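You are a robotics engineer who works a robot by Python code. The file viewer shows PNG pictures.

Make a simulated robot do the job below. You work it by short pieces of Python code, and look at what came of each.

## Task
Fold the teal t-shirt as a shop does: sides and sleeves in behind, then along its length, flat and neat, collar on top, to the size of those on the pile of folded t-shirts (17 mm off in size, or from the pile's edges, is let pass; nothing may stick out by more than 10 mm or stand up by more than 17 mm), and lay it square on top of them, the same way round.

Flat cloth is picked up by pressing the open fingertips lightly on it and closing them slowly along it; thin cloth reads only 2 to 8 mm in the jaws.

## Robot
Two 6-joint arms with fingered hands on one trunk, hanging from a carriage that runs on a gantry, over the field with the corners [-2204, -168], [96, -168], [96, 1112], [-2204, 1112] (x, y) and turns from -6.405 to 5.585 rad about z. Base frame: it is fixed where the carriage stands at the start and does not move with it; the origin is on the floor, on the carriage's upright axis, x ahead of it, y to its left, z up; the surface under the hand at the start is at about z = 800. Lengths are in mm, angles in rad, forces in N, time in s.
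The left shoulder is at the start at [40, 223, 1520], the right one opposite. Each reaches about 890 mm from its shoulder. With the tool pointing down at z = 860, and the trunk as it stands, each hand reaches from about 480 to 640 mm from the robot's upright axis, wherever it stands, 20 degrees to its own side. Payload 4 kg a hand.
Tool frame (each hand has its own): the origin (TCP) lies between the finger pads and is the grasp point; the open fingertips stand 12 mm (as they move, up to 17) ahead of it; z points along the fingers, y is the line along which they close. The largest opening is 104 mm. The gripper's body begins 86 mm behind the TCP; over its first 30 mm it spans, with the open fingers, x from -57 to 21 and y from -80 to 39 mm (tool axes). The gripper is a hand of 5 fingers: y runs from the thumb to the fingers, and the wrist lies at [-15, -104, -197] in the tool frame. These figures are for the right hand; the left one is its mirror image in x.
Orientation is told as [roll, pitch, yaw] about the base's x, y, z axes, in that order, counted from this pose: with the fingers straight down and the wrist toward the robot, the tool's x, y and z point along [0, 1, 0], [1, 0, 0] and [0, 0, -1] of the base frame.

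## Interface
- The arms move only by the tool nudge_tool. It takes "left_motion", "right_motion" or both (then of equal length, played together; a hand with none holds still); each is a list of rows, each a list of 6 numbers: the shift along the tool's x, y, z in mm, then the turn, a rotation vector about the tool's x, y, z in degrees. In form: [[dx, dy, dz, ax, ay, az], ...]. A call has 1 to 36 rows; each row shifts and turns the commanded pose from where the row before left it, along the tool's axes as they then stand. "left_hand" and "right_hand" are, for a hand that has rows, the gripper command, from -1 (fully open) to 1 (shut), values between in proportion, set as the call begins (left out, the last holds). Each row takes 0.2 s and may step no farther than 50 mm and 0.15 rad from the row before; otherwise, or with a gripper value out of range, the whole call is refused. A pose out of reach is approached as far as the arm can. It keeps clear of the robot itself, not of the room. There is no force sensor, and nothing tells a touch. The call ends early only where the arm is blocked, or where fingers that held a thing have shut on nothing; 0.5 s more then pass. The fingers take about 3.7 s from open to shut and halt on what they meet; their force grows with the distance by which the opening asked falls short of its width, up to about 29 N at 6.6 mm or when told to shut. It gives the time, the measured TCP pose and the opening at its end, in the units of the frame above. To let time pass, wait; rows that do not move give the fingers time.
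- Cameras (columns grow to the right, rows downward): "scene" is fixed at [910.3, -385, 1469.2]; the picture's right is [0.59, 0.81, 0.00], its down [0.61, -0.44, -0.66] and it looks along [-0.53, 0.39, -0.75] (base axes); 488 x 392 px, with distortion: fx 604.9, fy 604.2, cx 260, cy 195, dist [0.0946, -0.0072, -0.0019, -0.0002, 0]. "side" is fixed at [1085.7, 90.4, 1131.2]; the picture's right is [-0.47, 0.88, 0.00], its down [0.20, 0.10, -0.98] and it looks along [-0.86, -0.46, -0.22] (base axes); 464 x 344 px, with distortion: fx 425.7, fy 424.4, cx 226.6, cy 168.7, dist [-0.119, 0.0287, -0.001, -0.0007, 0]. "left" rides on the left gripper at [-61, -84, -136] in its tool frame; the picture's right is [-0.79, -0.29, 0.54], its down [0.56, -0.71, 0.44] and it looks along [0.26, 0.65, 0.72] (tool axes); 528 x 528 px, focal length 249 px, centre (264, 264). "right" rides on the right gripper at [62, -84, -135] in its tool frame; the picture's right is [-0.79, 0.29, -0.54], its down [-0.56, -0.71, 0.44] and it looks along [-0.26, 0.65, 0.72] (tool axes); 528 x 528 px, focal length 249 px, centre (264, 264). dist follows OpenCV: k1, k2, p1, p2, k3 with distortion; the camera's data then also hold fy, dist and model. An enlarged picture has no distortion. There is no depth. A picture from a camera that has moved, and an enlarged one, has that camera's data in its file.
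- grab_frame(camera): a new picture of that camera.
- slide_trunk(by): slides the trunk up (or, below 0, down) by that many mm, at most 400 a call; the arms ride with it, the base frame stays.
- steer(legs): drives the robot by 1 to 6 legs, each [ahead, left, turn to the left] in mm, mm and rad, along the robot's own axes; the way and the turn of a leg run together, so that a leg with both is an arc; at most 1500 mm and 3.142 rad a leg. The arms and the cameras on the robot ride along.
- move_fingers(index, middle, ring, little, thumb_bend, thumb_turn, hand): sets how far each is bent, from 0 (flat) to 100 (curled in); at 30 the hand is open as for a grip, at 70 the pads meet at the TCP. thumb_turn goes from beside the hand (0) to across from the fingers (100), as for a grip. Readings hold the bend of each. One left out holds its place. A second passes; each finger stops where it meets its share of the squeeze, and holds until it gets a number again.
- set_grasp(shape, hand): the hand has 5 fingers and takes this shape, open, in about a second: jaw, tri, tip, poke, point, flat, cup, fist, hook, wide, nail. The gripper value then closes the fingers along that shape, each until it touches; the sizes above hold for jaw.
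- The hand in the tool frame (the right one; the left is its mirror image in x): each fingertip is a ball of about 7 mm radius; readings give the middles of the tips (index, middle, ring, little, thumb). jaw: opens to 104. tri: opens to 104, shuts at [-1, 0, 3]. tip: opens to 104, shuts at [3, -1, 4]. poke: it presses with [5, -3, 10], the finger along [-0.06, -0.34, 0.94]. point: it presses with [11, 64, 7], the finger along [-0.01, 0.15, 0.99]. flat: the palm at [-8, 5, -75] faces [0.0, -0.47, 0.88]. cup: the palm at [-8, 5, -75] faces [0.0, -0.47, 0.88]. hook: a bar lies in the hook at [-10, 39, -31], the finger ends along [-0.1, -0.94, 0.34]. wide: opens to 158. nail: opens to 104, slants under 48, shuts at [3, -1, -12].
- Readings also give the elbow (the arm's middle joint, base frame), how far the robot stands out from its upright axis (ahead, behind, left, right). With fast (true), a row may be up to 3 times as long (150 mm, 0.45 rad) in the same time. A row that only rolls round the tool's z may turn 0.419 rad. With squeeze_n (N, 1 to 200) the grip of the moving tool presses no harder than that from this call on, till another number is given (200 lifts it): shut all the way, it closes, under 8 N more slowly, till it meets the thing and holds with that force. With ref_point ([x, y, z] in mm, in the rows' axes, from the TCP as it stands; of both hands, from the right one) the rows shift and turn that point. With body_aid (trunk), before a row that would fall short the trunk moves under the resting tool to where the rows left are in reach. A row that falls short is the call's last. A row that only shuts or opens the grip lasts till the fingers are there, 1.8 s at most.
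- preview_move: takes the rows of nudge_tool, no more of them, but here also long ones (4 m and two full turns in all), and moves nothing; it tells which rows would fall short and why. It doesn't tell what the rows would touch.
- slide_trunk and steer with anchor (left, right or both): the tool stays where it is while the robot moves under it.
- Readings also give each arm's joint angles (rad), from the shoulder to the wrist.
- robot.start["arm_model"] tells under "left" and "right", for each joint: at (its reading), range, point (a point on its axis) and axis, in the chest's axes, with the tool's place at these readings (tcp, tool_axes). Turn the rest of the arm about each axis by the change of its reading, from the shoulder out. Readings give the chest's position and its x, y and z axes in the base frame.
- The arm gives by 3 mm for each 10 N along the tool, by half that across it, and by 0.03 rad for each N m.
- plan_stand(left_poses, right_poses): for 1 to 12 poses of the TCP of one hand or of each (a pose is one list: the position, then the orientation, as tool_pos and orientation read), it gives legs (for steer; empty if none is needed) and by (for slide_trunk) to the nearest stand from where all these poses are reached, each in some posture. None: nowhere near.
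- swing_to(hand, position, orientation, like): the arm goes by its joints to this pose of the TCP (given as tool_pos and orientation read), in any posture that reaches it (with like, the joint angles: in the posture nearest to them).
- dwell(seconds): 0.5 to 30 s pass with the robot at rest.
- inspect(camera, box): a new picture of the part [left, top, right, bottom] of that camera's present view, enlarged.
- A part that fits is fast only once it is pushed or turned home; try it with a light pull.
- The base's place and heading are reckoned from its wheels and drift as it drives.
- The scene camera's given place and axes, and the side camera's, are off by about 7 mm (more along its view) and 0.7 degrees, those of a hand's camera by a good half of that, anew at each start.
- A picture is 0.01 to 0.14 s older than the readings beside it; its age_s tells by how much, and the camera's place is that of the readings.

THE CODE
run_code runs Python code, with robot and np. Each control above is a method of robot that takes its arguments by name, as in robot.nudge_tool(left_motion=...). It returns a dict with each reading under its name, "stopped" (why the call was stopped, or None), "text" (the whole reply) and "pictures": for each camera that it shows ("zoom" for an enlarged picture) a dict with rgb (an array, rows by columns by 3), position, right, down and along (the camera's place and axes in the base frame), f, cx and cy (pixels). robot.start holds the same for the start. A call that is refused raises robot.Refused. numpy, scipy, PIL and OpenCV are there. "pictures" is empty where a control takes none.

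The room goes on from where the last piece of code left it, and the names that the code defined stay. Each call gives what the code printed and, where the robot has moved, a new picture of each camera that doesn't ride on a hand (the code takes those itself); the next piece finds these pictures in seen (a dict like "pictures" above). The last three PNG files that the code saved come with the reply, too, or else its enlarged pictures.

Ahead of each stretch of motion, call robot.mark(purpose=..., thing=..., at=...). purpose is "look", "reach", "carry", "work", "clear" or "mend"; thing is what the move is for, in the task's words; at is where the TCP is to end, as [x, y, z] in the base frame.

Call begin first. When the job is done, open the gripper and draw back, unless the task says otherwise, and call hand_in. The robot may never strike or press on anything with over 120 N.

Request:
begin()

```text
The code runs in /workdir/runs/start0.
time_s: 0.0
left_tool_pos: [622.5, -11.4, 992.9]
left_orientation: [0.0, 0.0, 0.0]
left_grip_width: 103.7
left_shape: jaw
left_bend: [30.0, 30.0, 30.0, 30.0, 30.0, 98.0]
left_fingertips: [[-11.1, 58.3, 3.4], [9.9, 58.3, 3.6], [31.0, 59.0, -0.7], [55.0, 55.1, -18.5], [0.1, -59.6, 2.6]]
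left_joint angles: [0.513, -0.295, 0.0, 0.97, 2.756, 0.871, -2.925]
left_elbow: [228.0, 123.0, 1248.0]
right_tool_pos: [416.2, -357.4, 1026.5]
right_orientation: [0.003, 0.0, 0.0]
right_grip_width: 103.7
right_shape: jaw
right_bend: [30.0, 30.0, 30.0, 30.0, 30.0, 98.0]
right_fingertips: [[11.8, 58.2, 2.0], [-10.6, 59.2, 3.5], [-31.2, 59.1, -0.1], [-55.1, 55.4, -17.3], [0.2, -59.3, 2.6]]
right_joint angles: [-0.23, 0.361, 0.0, 1.977, 0.262, -1.084, 0.159]
right_elbow: [-4.0, -345.0, 1199.0]
trunk travel left (down, up): [-693.0, 107.0]
robot x, y, heading: [2.8, 1.9, 0.001]
stands out: [700.0, 90.0, 290.0, 420.0]
chest position: [-0.0, -0.0, 1519.7]
chest axes: [[1.0, 0.0, 0.0], [0.0, 1.0, 0.0], [0.0, 0.0, 1.0]]
at 0 s; pictures: scene, side
```

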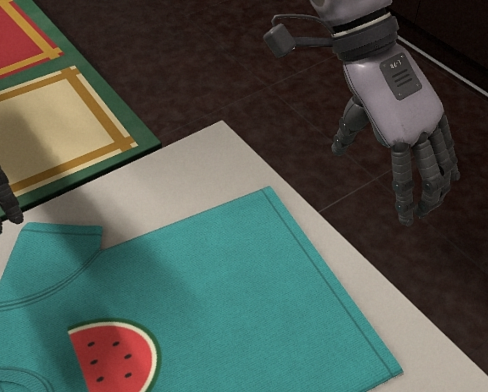

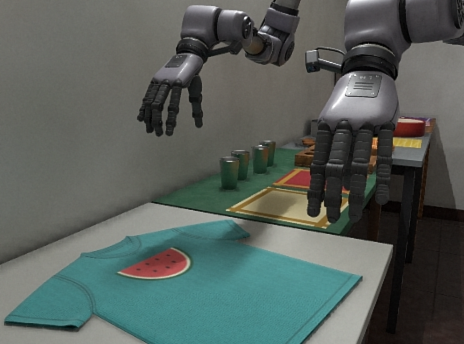

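```python
from PIL import Image
import json
print(robot.start.keys())
print(robot.start['text'][:3000])
print(robot.start['arm_model'])
P={}
for c in ['scene','side','left','right']:
    r=robot.grab_frame(camera=c)
    p=r['pictures'][c]
    P[c]=p
    print(c,{k:v for k,v in p.items() if k!='rgb'})
Image.fromarray(P['left']['rgb']).resize((1056,1056),Image.BICUBIC).save('l.png')
Image.fromarray(P['right']['rgb']).resize((1056,1056),Image.BICUBIC).save('r.png')
```

```text
dict_keys(['stopped', 'text', 'time_s', 'left_tool_pos', 'left_orientation', 'left_grip_width', 'left_shape', 'left_bend', 'left_fingertips', 'left_joint angles', 'left_elbow', 'right_tool_pos', 'right_orientation', 'right_grip_width', 'right_shape', 'right_bend', 'right_fingertips', 'right_joint angles', 'right_elbow', 'trunk travel left (down, up)', 'robot x, y, heading', 'stands out', 'chest position', 'chest axes', 'pictures', 'arm_model'])
time_s: 0.0
left_tool_pos: [622.5, -11.4, 992.9]
left_orientation: [0.0, 0.0, 0.0]
left_grip_width: 103.7
left_shape: jaw
left_bend: [30.0, 30.0, 30.0, 30.0, 30.0, 98.0]
left_fingertips: [[-11.1, 58.3, 3.4], [9.9, 58.3, 3.6], [31.0, 59.0, -0.7], [55.0, 55.1, -18.5], [0.1, -59.6, 2.6]]
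left_joint angles: [0.513, -0.295, 0.0, 0.97, 2.756, 0.871, -2.925]
left_elbow: [228.0, 123.0, 1248.0]
right_tool_pos: [416.2, -357.4, 1026.5]
right_orientation: [0.003, 0.0, 0.0]
right_grip_width: 103.7
right_shape: jaw
right_bend: [30.0, 30.0, 30.0, 30.0, 30.0, 98.0]
right_fingertips: [[11.8, 58.2, 2.0], [-10.6, 59.2, 3.5], [-31.2, 59.1, -0.1], [-55.1, 55.4, -17.3], [0.2, -59.3, 2.6]]
right_joint angles: [-0.23, 0.361, 0.0, 1.977, 0.262, -1.084, 0.159]
right_elbow: [-4.0, -345.0, 1199.0]
trunk travel left (down, up): [-693.0, 107.0]
robot x, y, heading: [2.8, 1.9, 0.001]
stands out: [700.0, 90.0, 290.0, 420.0]
chest position: [-0.0, -0.0, 1519.7]
chest axes: [[1.0, 0.0, 0.0], [0.0, 1.0, 0.0], [0.0, 0.0, 1.0]]
{'left': {'at': [0.51295, -0.29531, 0.0, 0.97075, 2.75518, 0.87022, -2.92482], 'range': [[-1.15192, 2.96706], [-0.40143, 2.56563], [0.0, 0.0], [0.03491, 2.51327], [-2.86234, 2.86234], [-2.00713, 2.00713], [-3.00197, 3.00197]], 'point': [[40.0, 152.4, 0.0], [40.0, 223.0, 0.0], [88.5, 193.0, -86.0], [227.9, 122.9, -272.0], [322.1, 99.3, -307.7], [518.0, 3.7, -329.6], [551.1, 3.7, -373.5]], 'axis': [[0.0, -1.0, 0.0], [0.8713, 0.0, 0.4908], [0.0, 0.0, 0.0], [-0.1428, -0.9567, 0.2535], [-0.9842, 0.1643, 0.0657], [0.1717, 0.9767, 0.1289], [-0.6017, 0.0004, 0.7987]], 'slides': [False, False, False, False, False, False, False], 'tcp': [622.4, -11.4, -526.8], 'tool_axes': [[-0.0001, 1.0, -0.0005], [1.0, 0.0001, -0.0002], [-0.0002, -0.0005, -1.0]]}, 'right': {'at': [-0.23056, 0.36111, 0.0, 1.97798, 0.26145, -1.08333, 0.15952], 'range': [[-1.15192, 2.96706], [-0.40143, 2.56563], [0.0, 0.0], [0.03491, 2.51327], [-2.86234, 2.86234], [-2.00713, 2.00713], [-3.00197, 3.00197]], 'point': [[40.0, -152.3, 0.0], [40.0, -223.0, 0.0], [17.9, -259.5, -94.0], [-4.1, -344.5, -320.3], [98.4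, -340.5, -333.5], [311.8, -373.0, -296.0], [344.9, -372.8, -339.9]], 'axis': [[0.0, -1.0, 0.0], [-0.9735, 0.0, 0.2285], [0.0, 0.0, 0.0], [0.0807, -0.9355, 0.3439], [0.9786, 0.1399, 0.1508], [0.1269, -0.9876, 0.0927], [0.6014, 0.0023, -0.7989]], 'slides': [False, False, False, False, False, False, False], 'tcp': [416.2, -357.4, -493.3], 'tool_axes': [[0.0, 1.0, 0.0028], [1.0, 0.0, -0.0005], [-0.0005, 0.0028, -1.0]]}}
scene {'position': array([ 910.3, -385. , 1469.2]), 'right': array([0.5907, 0.8069, 0.    ]), 'down': array([ 0.6067, -0.4442, -0.6592]), 'along': array([-0.5319,  0.3894, -0.752 ]), 'f': 604.9, 'cx': 260.0, 'cy': 195.0, 'fy': 604.2, 'dist': array([ 0.0946, -0.0072, -0.0019, -0.0002,  0.    ]), 'model': 'radial', 'age_s': 0.109}
side {'position': array([1085.7,   90.4, 1131.2]), 'right': array([-0.4674,  0.884 ,  0.    ]), 'down': array([ 0.196 ,  0.1037, -0.9751]), 'along': array([-0.862 , -0.4558, -0.2218]), 'f': 425.7, 'cx': 226.6, 'cy': 168.7, 'fy': 424.4, 'dist': array([-0.119 ,  0.0287, -0.001 , -0.0007,  0.    ]), 'model': 'radial', 'age_s': 0.059}
left {'position': array([ 538.4,  -73.5, 1128.8]), 'right': array([-0.2902, -0.7876, -0.5436]), 'down': array([-0.7062,  0.5596, -0.4338]), 'along': array([ 0.6459,  0.2579, -0.7186]), 'f': 249.4, 'cx': 264.0, 'cy': 264.0, 'age_s': 0.043}
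right {'position': array([ 333.4, -296. , 1161.9]), 'right': array([ 0.2888, -0.7917,  0.5384]), 'down': array([-0.7072, -0.5554, -0.4374]), 'along': array([ 0.6454, -0.2544, -0.7203]), 'f': 249.4, 'cx': 264.0, 'cy': 264.0, 'age_s': 0.031}
at 0 s; pictures: l.png, r.png
```

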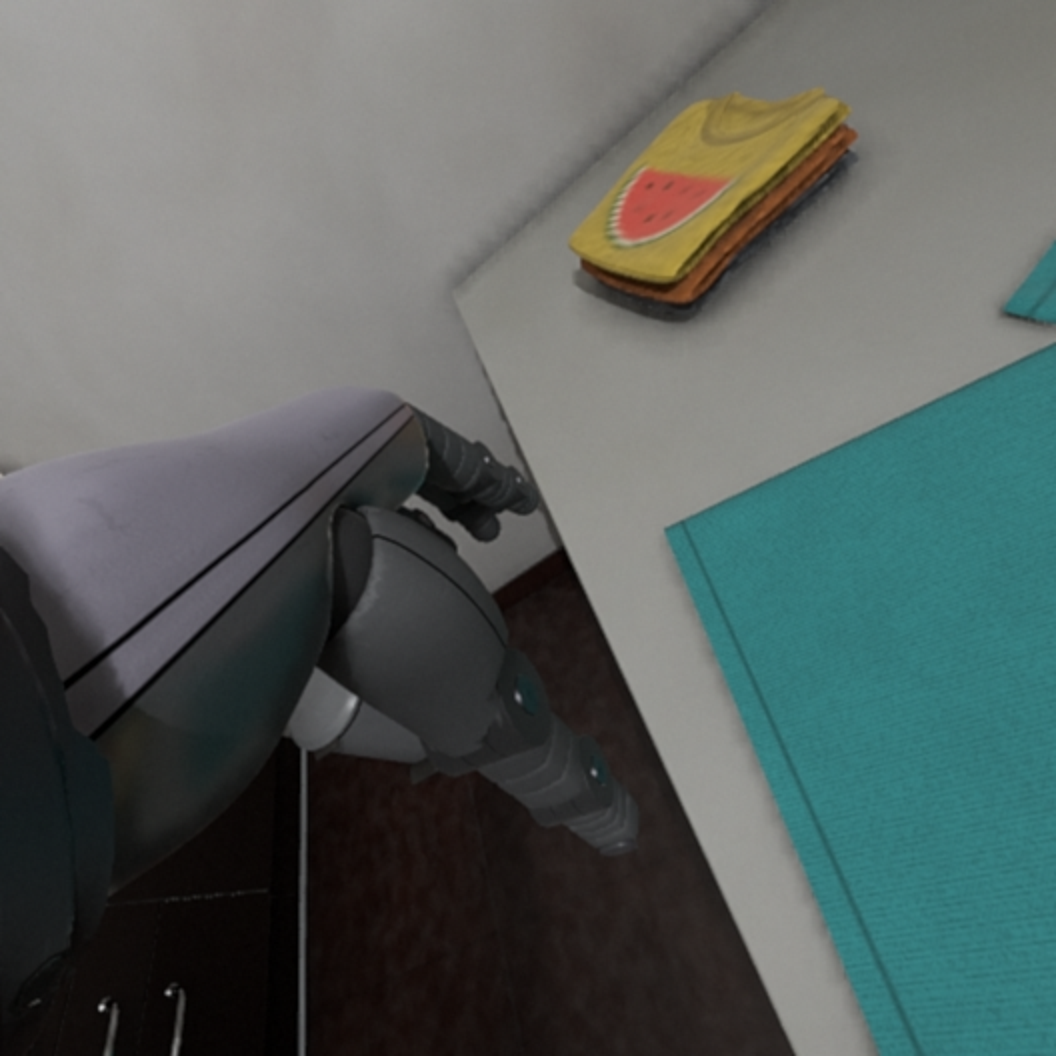

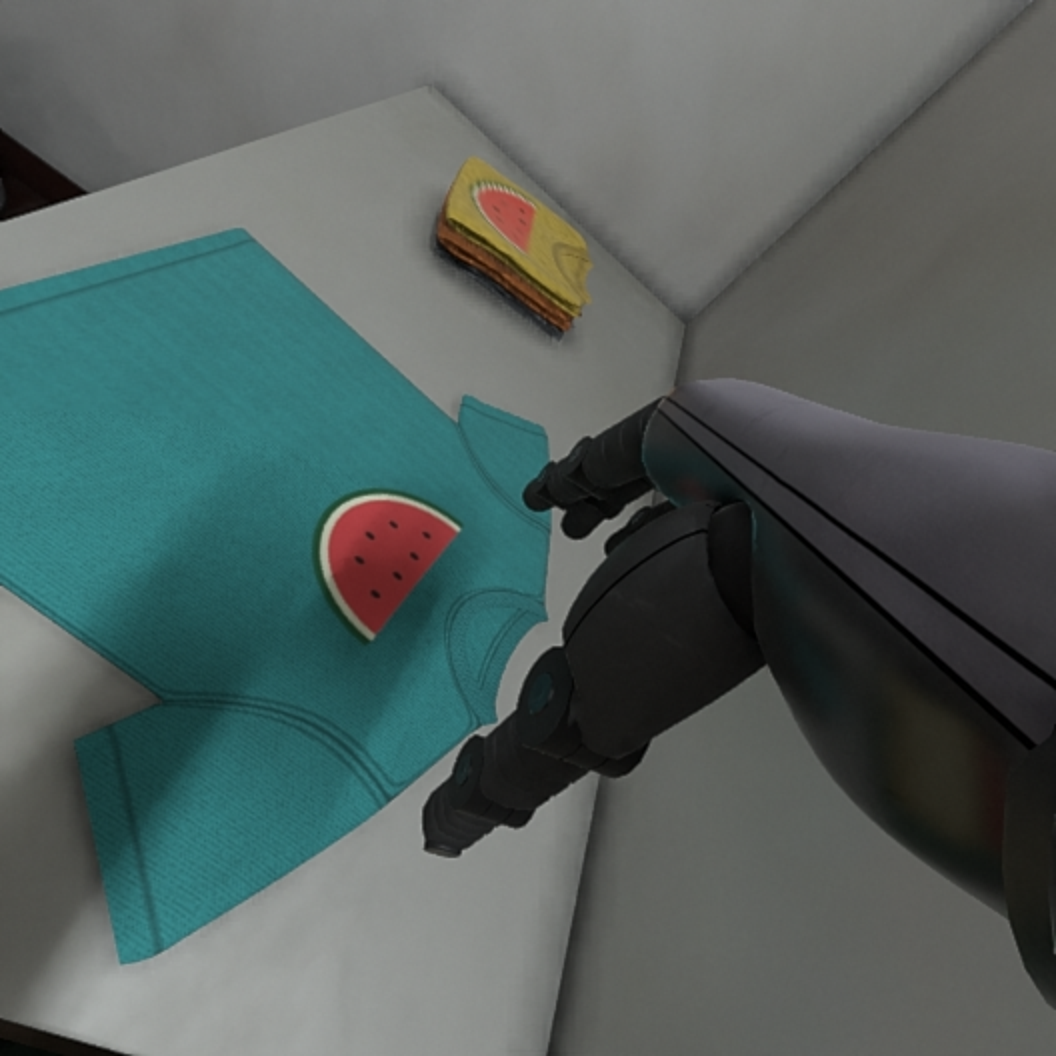

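```python
import cv2
from PIL import ImageDraw
def proj(p,X):
    X=np.asarray(X,float)
    d=X-p['position']
    z=d@p['along']; x=(d@p['right'])/z; y=(d@p['down'])/z
    if 'dist' in p and p.get('dist') is not None:
        k1,k2,p1,p2,k3=p['dist']; r2=x*x+y*y
        rad=1+k1*r2+k2*r2*r2+k3*r2**3
        xd=x*rad+2*p1*x*y+p2*(r2+2*x*x); yd=y*rad+p1*(r2+2*y*y)+2*p2*x*y
        bad=r2>1.0
        x,y=xd,yd
        x=np.where(bad,1e3,x)
    u=p['f']*x+p['cx']; v=p.get('fy',p['f'])*y+p['cy']
    u=np.where(z>0,u,-1e4)
    return np.stack([u,v],-1)
def ray(p,u,v):
    x=(u-p['cx'])/p['f']; y=(v-p['cy'])/p.get('fy',p['f'])
    if 'dist' in p and p.get('dist') is not None:
        q=cv2.undistortPoints(np.array([[[x,y]]],float),np.eye(3),np.array(p['dist'],float))[0,0]; x,y=q
    d=p['along']+x*p['right']+y*p['down']
    return d/np.linalg.norm(d)
def hit(p,u,v,z=800):
    d=ray(p,u,v); t=(z-p['position'][2])/d[2]
    return p['position']+t*d
def tri(obs):
    A=np.zeros((3,3)); b=np.zeros(3)
    for p,u,v in obs:
        d=ray(p,u,v); M=np.eye(3)-np.outer(d,d); A+=M; b+=M@p['position']
    X=np.linalg.solve(A,b)
    res=[np.linalg.norm(np.cross(X-p['position'],ray(p,u,v))) for p,u,v in obs]
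    return X,np.round(res,1)
def ortho(p,z=800,xr=(200,1300),yr=(-750,150),s=1.0,grid=100):
    # picture: up = +x, left = +y
    xs=np.arange(xr[1],xr[0],-1/s); ys=np.arange(yr[1],yr[0],-1/s)
    Y,X=np.meshgrid(ys,xs)
    uv=proj(p,np.stack([X,Y,np.full_like(X,z)],-1)).astype(np.float32)
    im=cv2.remap(np.ascontiguousarray(p['rgb']),uv[...,0]-0.5,uv[...,1]-0.5,cv2.INTER_CUBIC)
    im=Image.fromarray(im)
    if grid:
        d=ImageDraw.Draw(im,'RGBA')
        for x in range(int(np.ceil(xr[0]/grid)*grid),int(xr[1])+1,grid):
            r=(xr[1]-x)*s; d.line([(0,r),(im.width,r)],fill=(255,255,0,90)); d.text((2,r+1),str(x),fill=(255,255,0,255))
        for y in range(int(np.ceil(yr[0]/grid)*grid),int(yr[1])+1,grid):
            c=(yr[1]-y)*s; d.line([(c,0),(c,im.height)],fill=(255,255,0,90)); d.text((c+2,2),str(y),fill=(255,255,0,255))
    return im
ortho(P['right']).save('a.png'); ortho(P['left']).save('b.png')
a=ortho(P['scene']); b=ortho(P['side'])
c=Image.new('RGB',(1800,1100)); c.paste(a,(0,0)); c.paste(b,(900,0)); c.save('c.png')
```

```text
at 0 s; pictures: a.png, b.png, c.png
```

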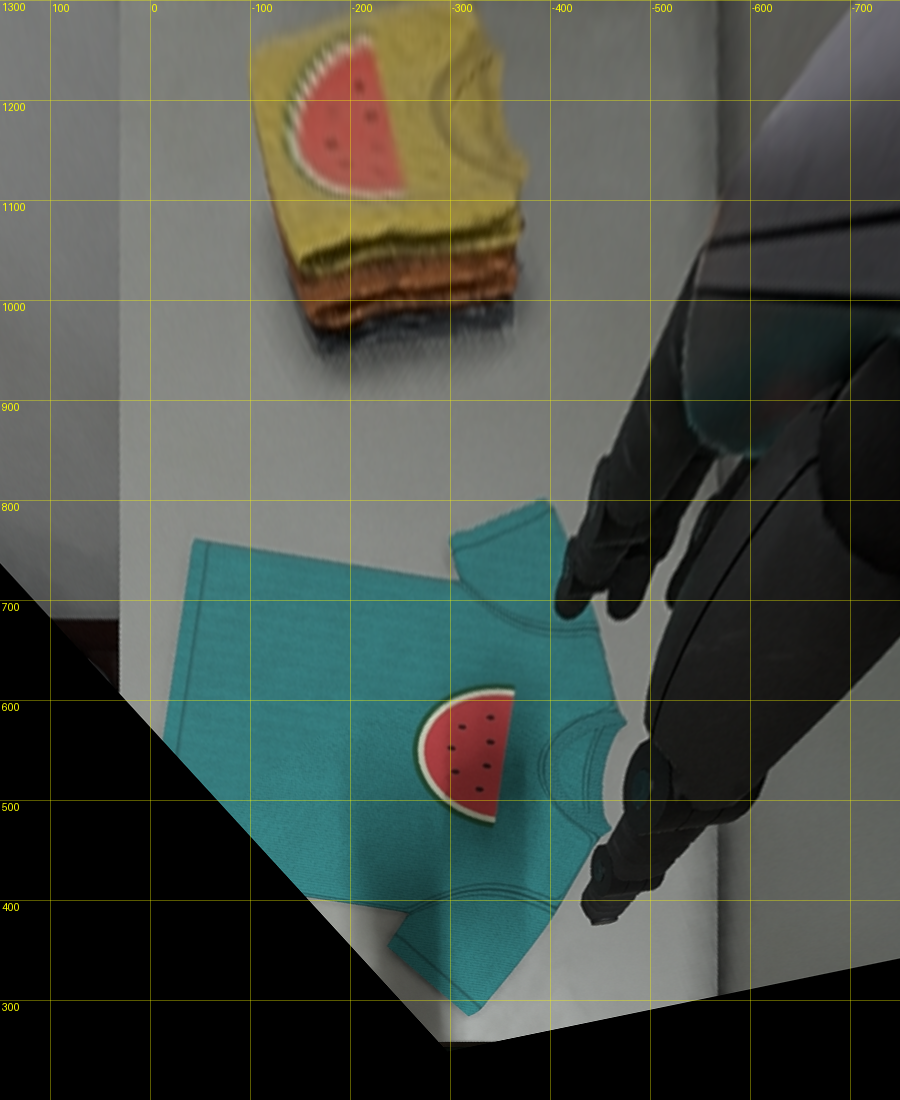

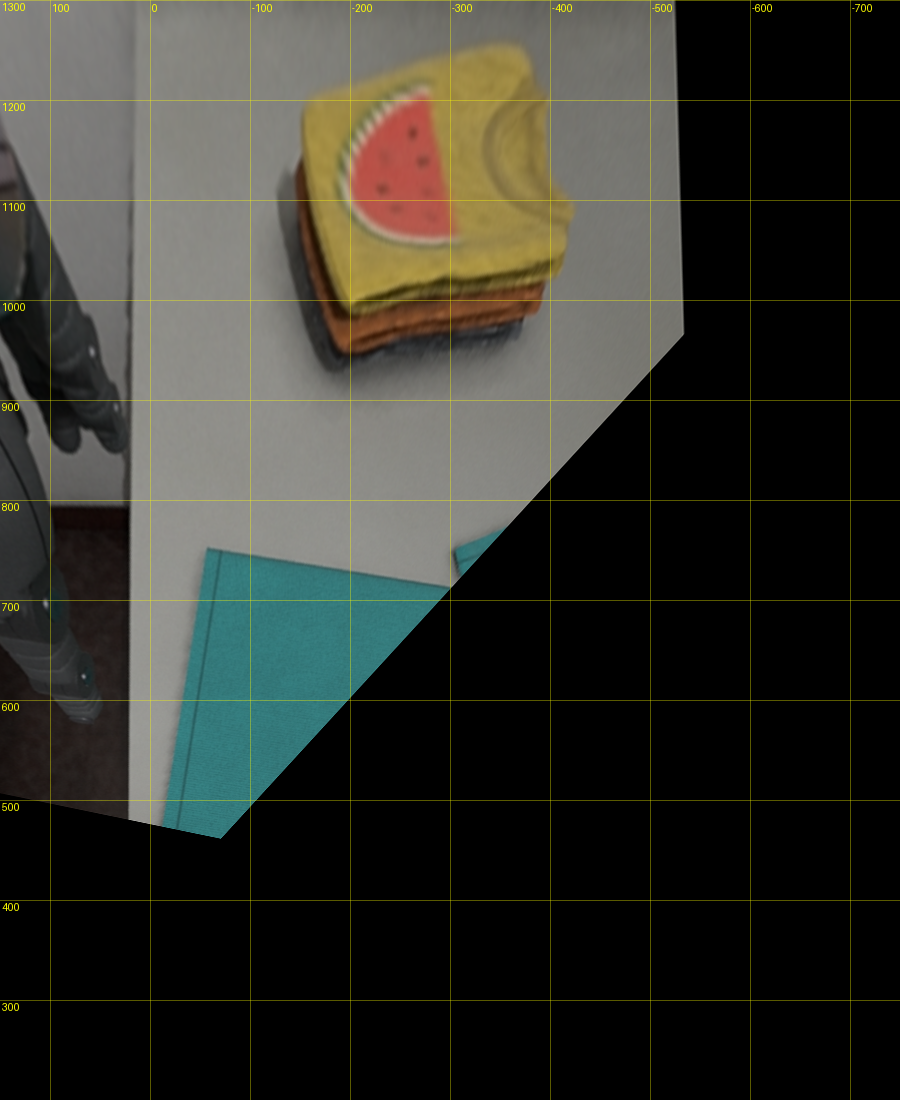

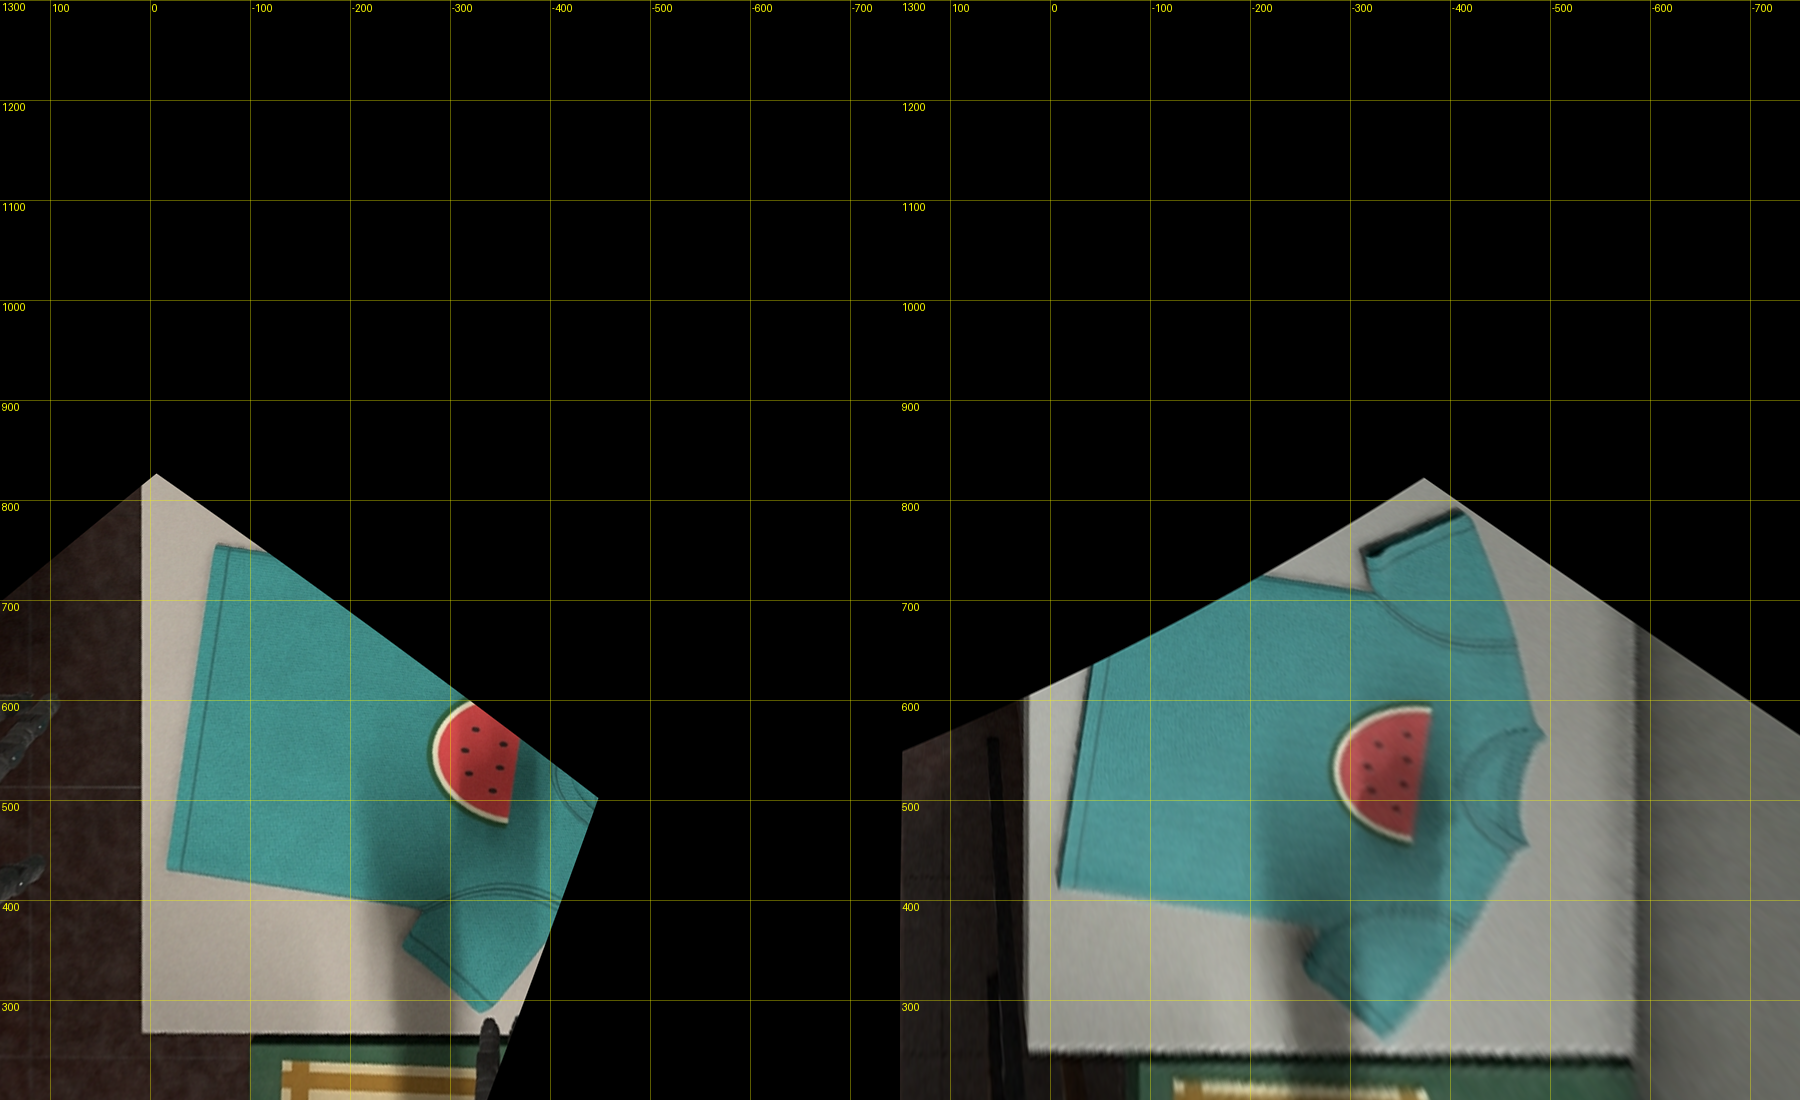

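```python
Z={}
r=robot.inspect(camera='left',box=[275,25,445,175]); Z['lp']=r['pictures']['zoom']
r=robot.inspect(camera='right',box=[200,65,320,185]); Z['rp']=r['pictures']['zoom']
for k in Z: print(k,Z[k]['rgb'].shape,{a:b for a,b in Z[k].items() if a!='rgb'})
```

```text
lp (528, 528, 3) {'position': array([ 538.4,  -73.5, 1128.8]), 'right': array([-0.2902, -0.7876, -0.5436]), 'down': array([-0.7062,  0.5596, -0.4338]), 'along': array([ 0.6459,  0.2579, -0.7186]), 'f': 774.6, 'cx': -34.2, 'cy': 773.4, 'age_s': 0.043}
rp (528, 528, 3) {'position': array([ 333.4, -296. , 1161.9]), 'right': array([ 0.2888, -0.7917,  0.5384]), 'down': array([-0.7072, -0.5554, -0.4374]), 'along': array([ 0.6454, -0.2544, -0.7203]), 'f': 1097.4, 'cx': 281.6, 'cy': 875.6, 'age_s': 0.031}
at 0 s; pictures: 006_zoom.png, 007_zoom.png
```

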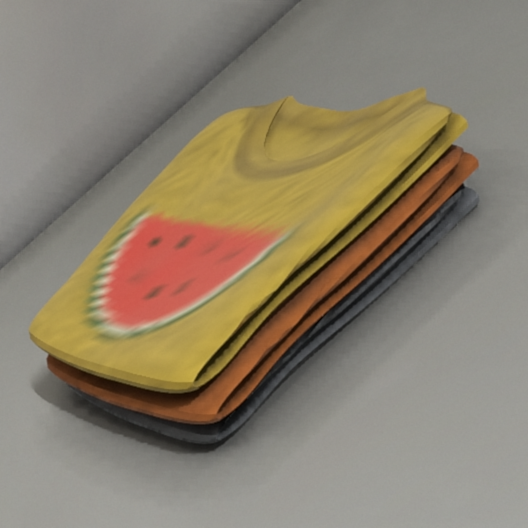

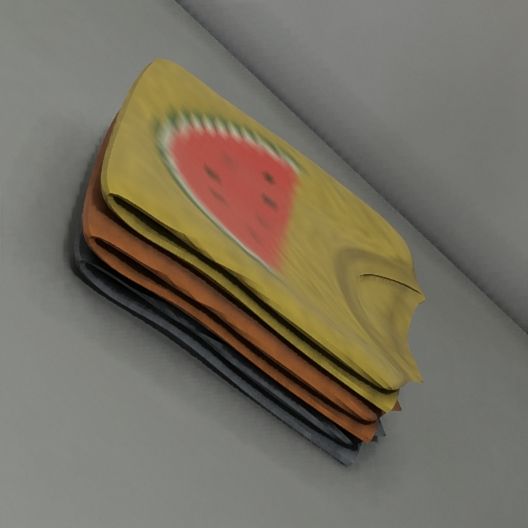

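```python
L,R=Z['lp'],Z['rp']
pts={'seed1':((154,242),(268,178)),'seed2':((183,242),(270,202)),'seed4':((153,293),(211,174)),
'collar far':((290,96),(425,299)),'collar near':((425,89),(423,382)),'near fold top':((196,380),(110,195)),
'near shoulder':((451,111),(400,390)),'far fold':((29,331),(160,59)),'melon far':((142,211),(301,169)),'melon near':((292,230),(283,276)),
'bottom near fold':((213,447),(77,265)),'bottom hem':((479,200),(350,465))}
for k,(a,b) in pts.items():
    X,res=tri([(L,*a),(R,*b)]); print(k,X.round(1),res)
for x in [800,900,950,1000,1050,1100,1150]:
    for pitch in [0,-0.5,-0.9]:
        try:
            r=robot.plan_stand(left_poses=[[x,-150,860,0,pitch,0]])
            r2=robot.plan_stand(left_poses=[[x,-150,860,0,pitch,0]],right_poses=[[x,-370,860,0,pitch,0]])
            print(x,pitch,r['text'].replace('\n',' | ')[:200],' ## ',r2['text'].replace('\n',' | ')[:200])
        except Exception as e: print(x,pitch,e)
```

```text
seed1 [1043.  -224.9  867.8] [2.1 2.1]
seed2 [1024.2 -234.4  865.8] [2.4 2.4]
seed4 [1001.5 -201.5  865.6] [1.9 1.9]
collar far [1086.1 -342.7  859.6] [2.4 2.4]
collar near [ 994.7 -365.9  858.7] [2.9 2.9]
near fold top [ 905.  -177.7  867. ] [1.4 1.4]
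near shoulder [ 959.  -354.7  861.8] [3.5 3.5]
far fold [1059.3 -138.   869.8] [2.5 2.5]
melon far [1077.7 -235.4  870.8] [2.1 2.1]
melon near [ 958.2 -265.9  867.5] [3.3 3.3]
bottom near fold [ 914.2 -175.4  818.7] [2.7 2.7]
bottom hem [ 949.7 -359.2  812.2] [2.1 2.1]
800 0 legs: [[96.4, -75.0, 0.0], [0.0, 0.0, -0.524]] | by: -300.0  ##  legs: [[96.4, -164.9, 0.0], [0.0, 0.0, -0.262]] | by: -400.0
800 -0.5 legs: [[75.0, -75.0, 0.0], [0.0, 0.0, -0.262]] | by: -400.0  ##  legs: [[96.4, -75.0, 0.0], [0.0, 0.0, -0.262]] | by: -500.0
800 -0.9 legs: [[96.4, -164.9, 0.0], [0.0, 0.0, -0.262]] | by: -300.0  ##  legs: [[96.4, -164.9, 0.0], [0.0, 0.0, -0.262]] | by: -500.0
900 0 legs: [[96.4, -75.0, 0.0], [0.0, 0.0, -1.047]] | by: -300.0  ##  legs: None | by: None
900 -0.5 legs: [[96.4, -75.0, 0.0], [0.0, 0.0, -0.524]] | by: -500.0  ##  legs: [[96.4, -164.9, 0.0]] | by: -500.0
900 -0.9 legs: [[96.4, -164.9, 0.0], [0.0, 0.0, -0.262]] | by: -500.0  ##  legs: [[96.4, -164.9, 0.0]] | by: -500.0
950 0 legs: [[96.4, -75.0, 0.0], [0.0, 0.0, -1.047]] | by: -400.0  ##  legs: None | by: None
950 -0.5 legs: [[96.4, -75.0, 0.0], [0.0, 0.0, -1.047]] | by: -300.0  ##  legs: None | by: None
950 -0.9 legs: [[96.4, -164.9, 0.0], [0.0, 0.0, -0.524]] | by: -500.0  ##  legs: None | by: None
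1000 0 legs: [[96.4, -164.9, 0.0], [0.0, 0.0, -1.047]] | by: -400.0  ##  legs: None | by: None
1000 -0.5 legs: [[96.4, -75.0, 0.0], [0.0, 0.0, -1.047]] | by: -500.0  ##  legs: None | by: None
1000 -0.9 legs: [[96.4, 0.0, 0.0], [0.0, 0.0, -1.047]] | by: -500.0  ##  legs: None | by: None
1050 0 legs: None | by: None  ##  legs: None | by: None
1050 -0.5 legs: [[96.4, -164.9, 0.0], [0.0, 0.0, -1.047]] | by: -500.0  ##  legs: None | by: None
1050 -0.9 legs: [[96.4, -75.0, 0.0], [0.0, 0.0, -1.047]] | by: -500.0  ##  legs: None | by: None
1100 0 legs: None | by: None  ##  legs: None | by: None
1100 -0.5 legs: [[96.4, -164.9, 0.0], [0.0, 0.0, -1.047]] | by: -500.0  ##  legs: None | by: None
1100 -0.9 legs: [[96.4, -164.9, 0.0], [0.0, 0.0, -1.047]] | by: -500.0  ##  legs: None | by: None
1150 0 legs: None | by: None  ##  legs: None | by: None
1150 -0.5 legs: None | by: None  ##  legs: None | by: None
1150 -0.9 legs: [[96.4, -164.9, 0.0], [0.0, 0.0, -1.047]] | by: -500.0  ##  legs: None | by: None
at 0 s; pictures: scene, side
```

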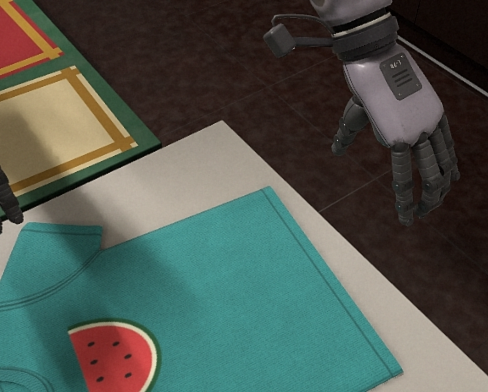

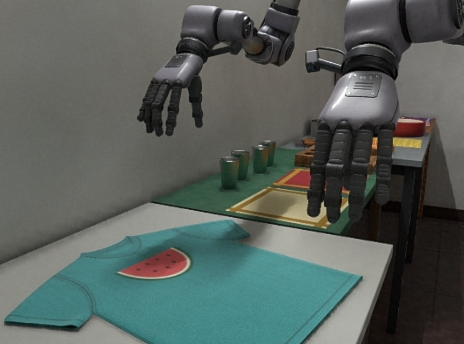

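```python
import time,datetime
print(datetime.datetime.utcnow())
r=robot.inspect(camera='side',box=[0,230,150,344]); Z['s1']=r['pictures']['zoom']
r=robot.inspect(camera='side',box=[200,0,464,240]); Z['s2']=r['pictures']['zoom']
r=robot.inspect(camera='side',box=[80,200,260,300]); Z['s3']=r['pictures']['zoom']
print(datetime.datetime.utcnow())
```

```text
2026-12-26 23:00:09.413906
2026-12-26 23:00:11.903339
at 0 s; pictures: 051_zoom.png, 052_zoom.png, 053_zoom.png
```

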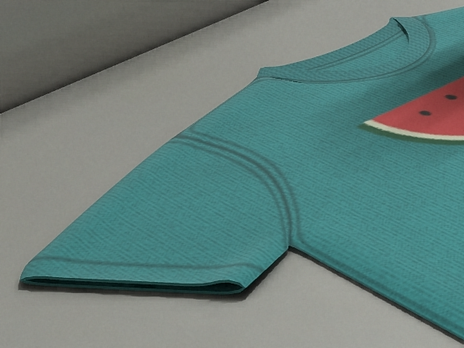

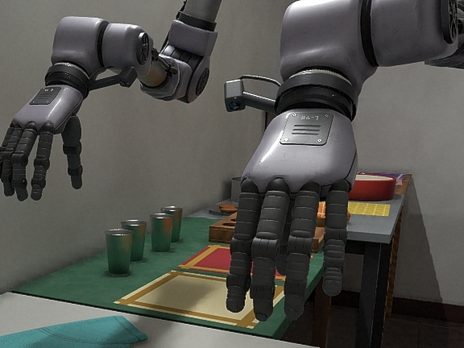

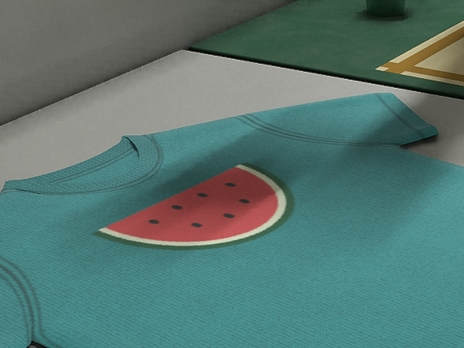

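```python
SZ={'scene':(488,392),'side':(464,344),'left':(528,528),'right':(528,528)}
F0={'scene':(604.9,260,195),'side':(425.7,226.6,168.7),'left':(249.4,264,264),'right':(249.4,264,264)}
def mosaic(c,n=3,box=None):
    W,H=SZ[c]; f,cx,cy=F0[c]
    if box is None: box=[0,0,W,H]
    tw,th=W/n*1.06,H/n*1.06
    nx=int(np.ceil((box[2]-box[0])/(W/n)-1e-6)); ny=int(np.ceil((box[3]-box[1])/(H/n)-1e-6))
    out=np.zeros((H*n,W*n,3),np.uint8)
    for x0 in (np.linspace(box[0],max(box[0],box[2]-tw),nx)):
        for y0 in (np.linspace(box[1],max(box[1],box[3]-th),ny)):
            x0=min(x0,W-tw); y0=min(y0,H-th)
            z=robot.inspect(camera=c,box=[int(x0),int(y0),int(min(W,np.ceil(x0+tw))),int(min(H,np.ceil(y0+th)))])['pictures']['zoom']
            s=f*n/z['f']
            M=np.array([[s,0,cx*n-s*z['cx']+0.5*s-0.5],[0,s,cy*n-s*z['cy']+0.5*s-0.5]])
            w=cv2.warpAffine(np.ascontiguousarray(z['rgb']),M,(W*n,H*n),flags=cv2.INTER_CUBIC,borderMode=cv2.BORDER_REPLICATE)
            m=cv2.warpAffine(np.ones(z['rgb'].shape[:2],np.uint8),M,(W*n,H*n),flags=cv2.INTER_NEAREST)>0
            out[m]=w[m]
    return dict(rgb=out,position=z['position'],right=z['right'],down=z['down'],along=z['along'],f=f*n,cx=cx*n,cy=cy*n,cam=c)
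M0={c:mosaic(c) for c in SZ}
Image.fromarray(M0['scene']['rgb']).save('a.png');Image.fromarray(M0['side']['rgb']).save('b.png');Image.fromarray(M0['right']['rgb']).save('c.png')
```

```text
at 0 s; pictures: a.png, b.png, c.png
```

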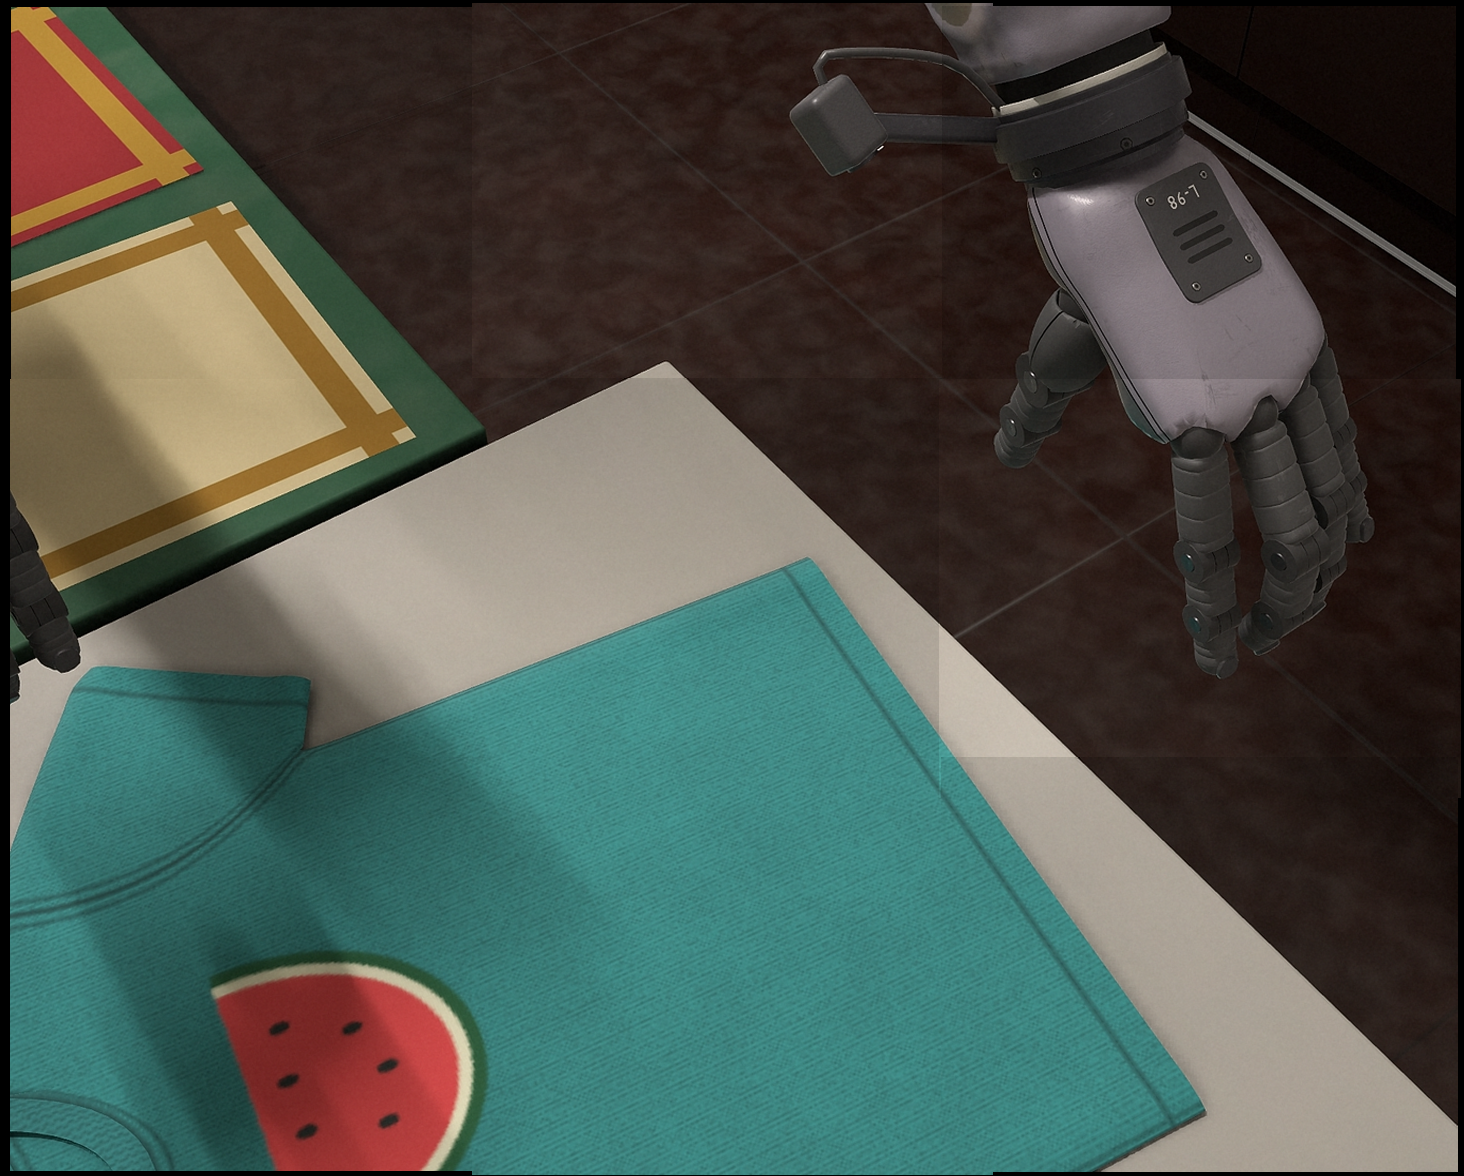

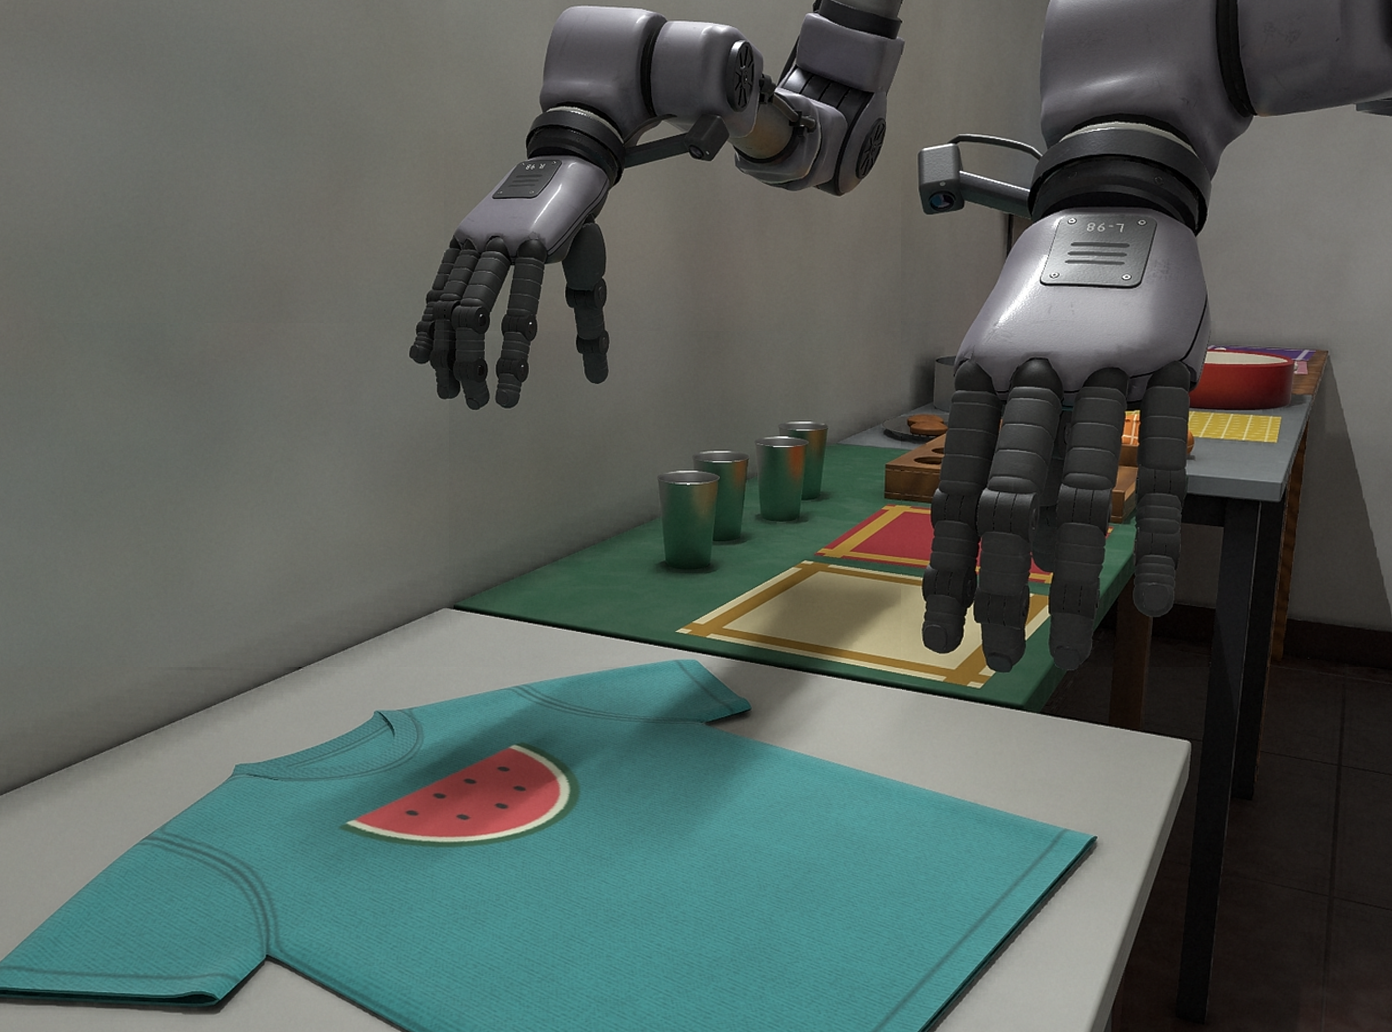

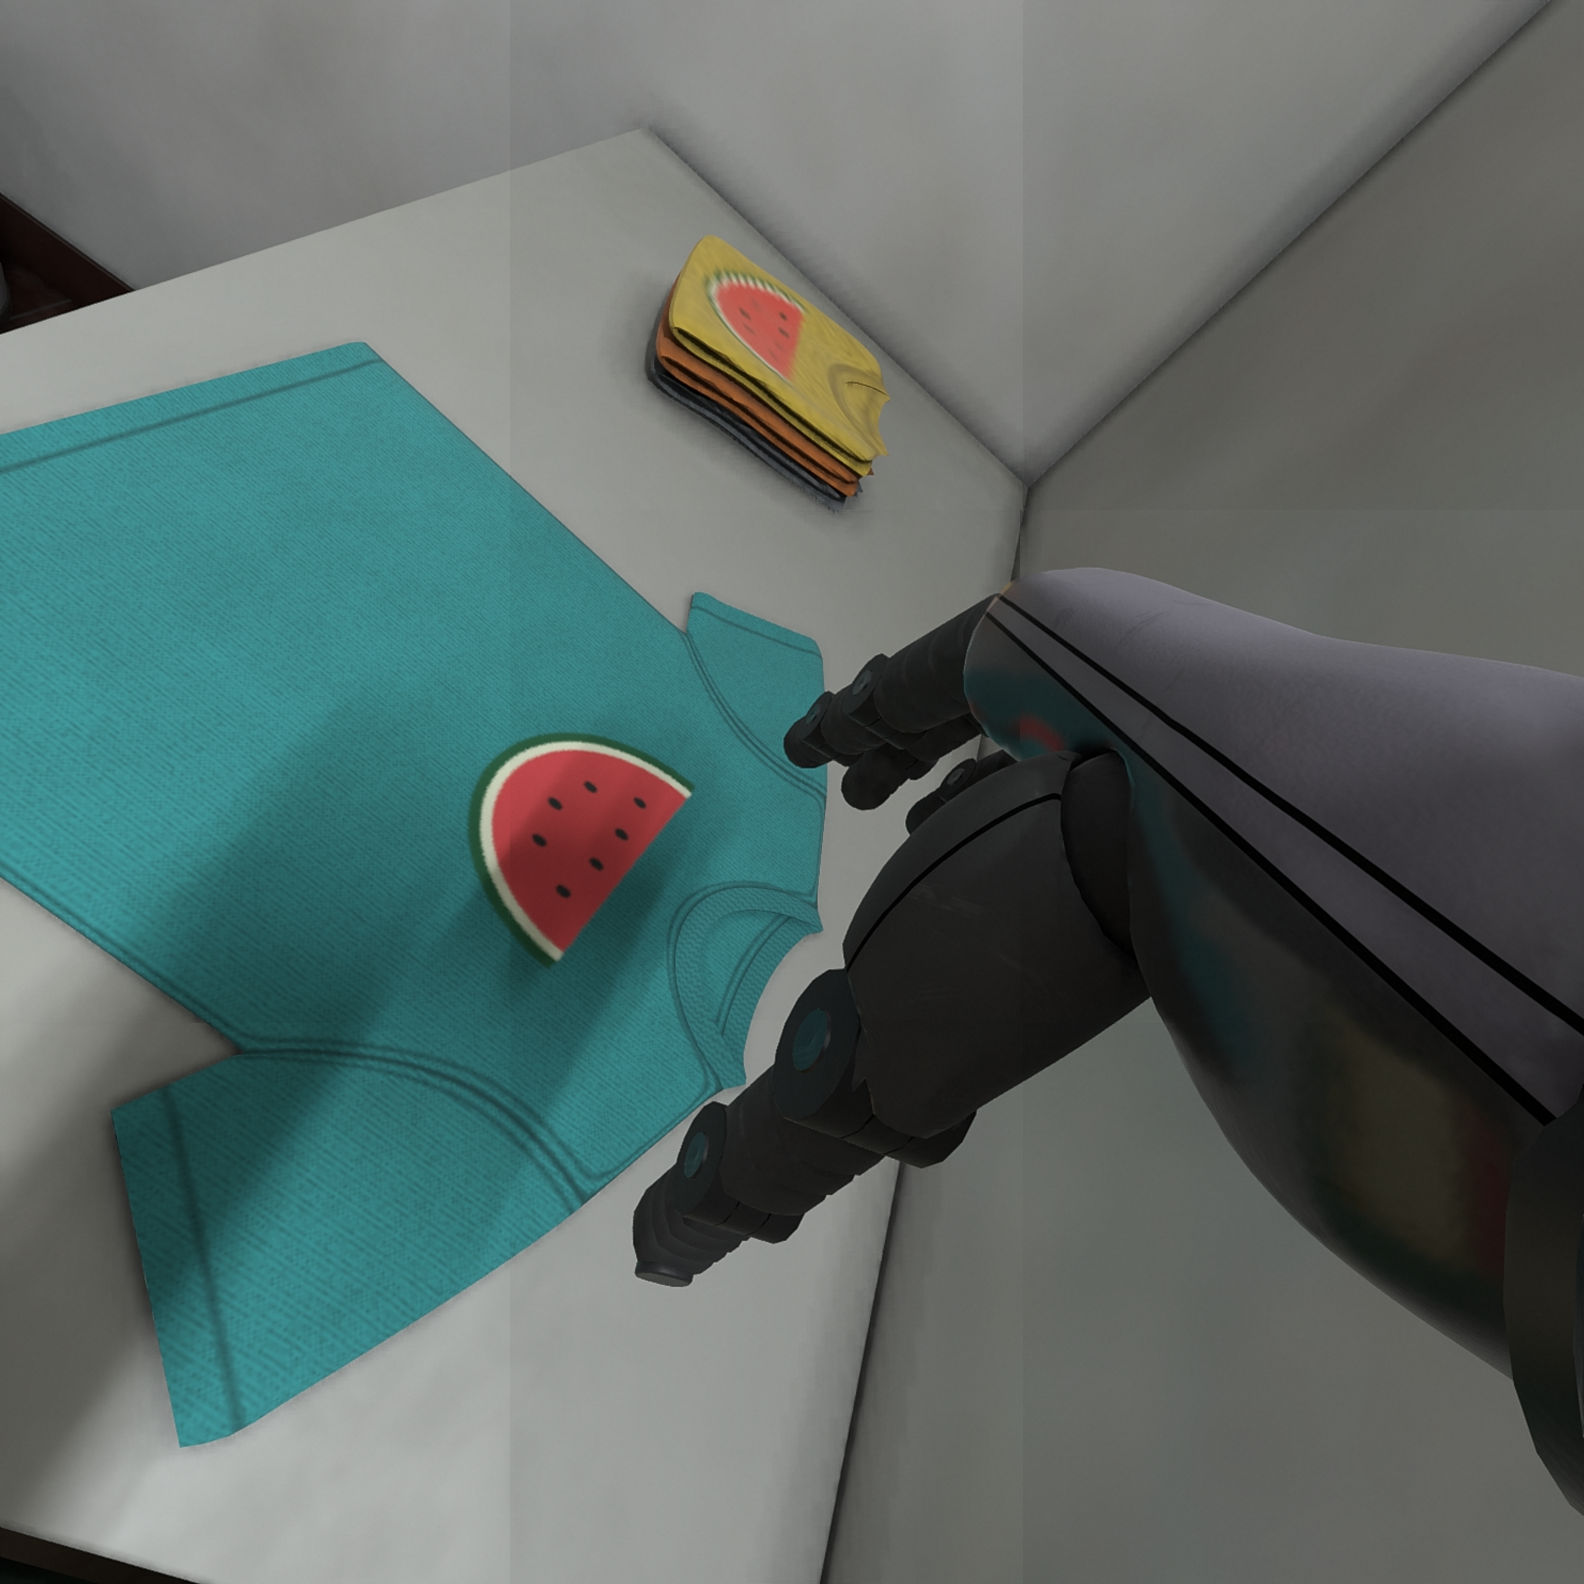

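```python
Image.fromarray(M0['left']['rgb']).save('a.png')
```

```text
at 0 s; pictures: a.png
```

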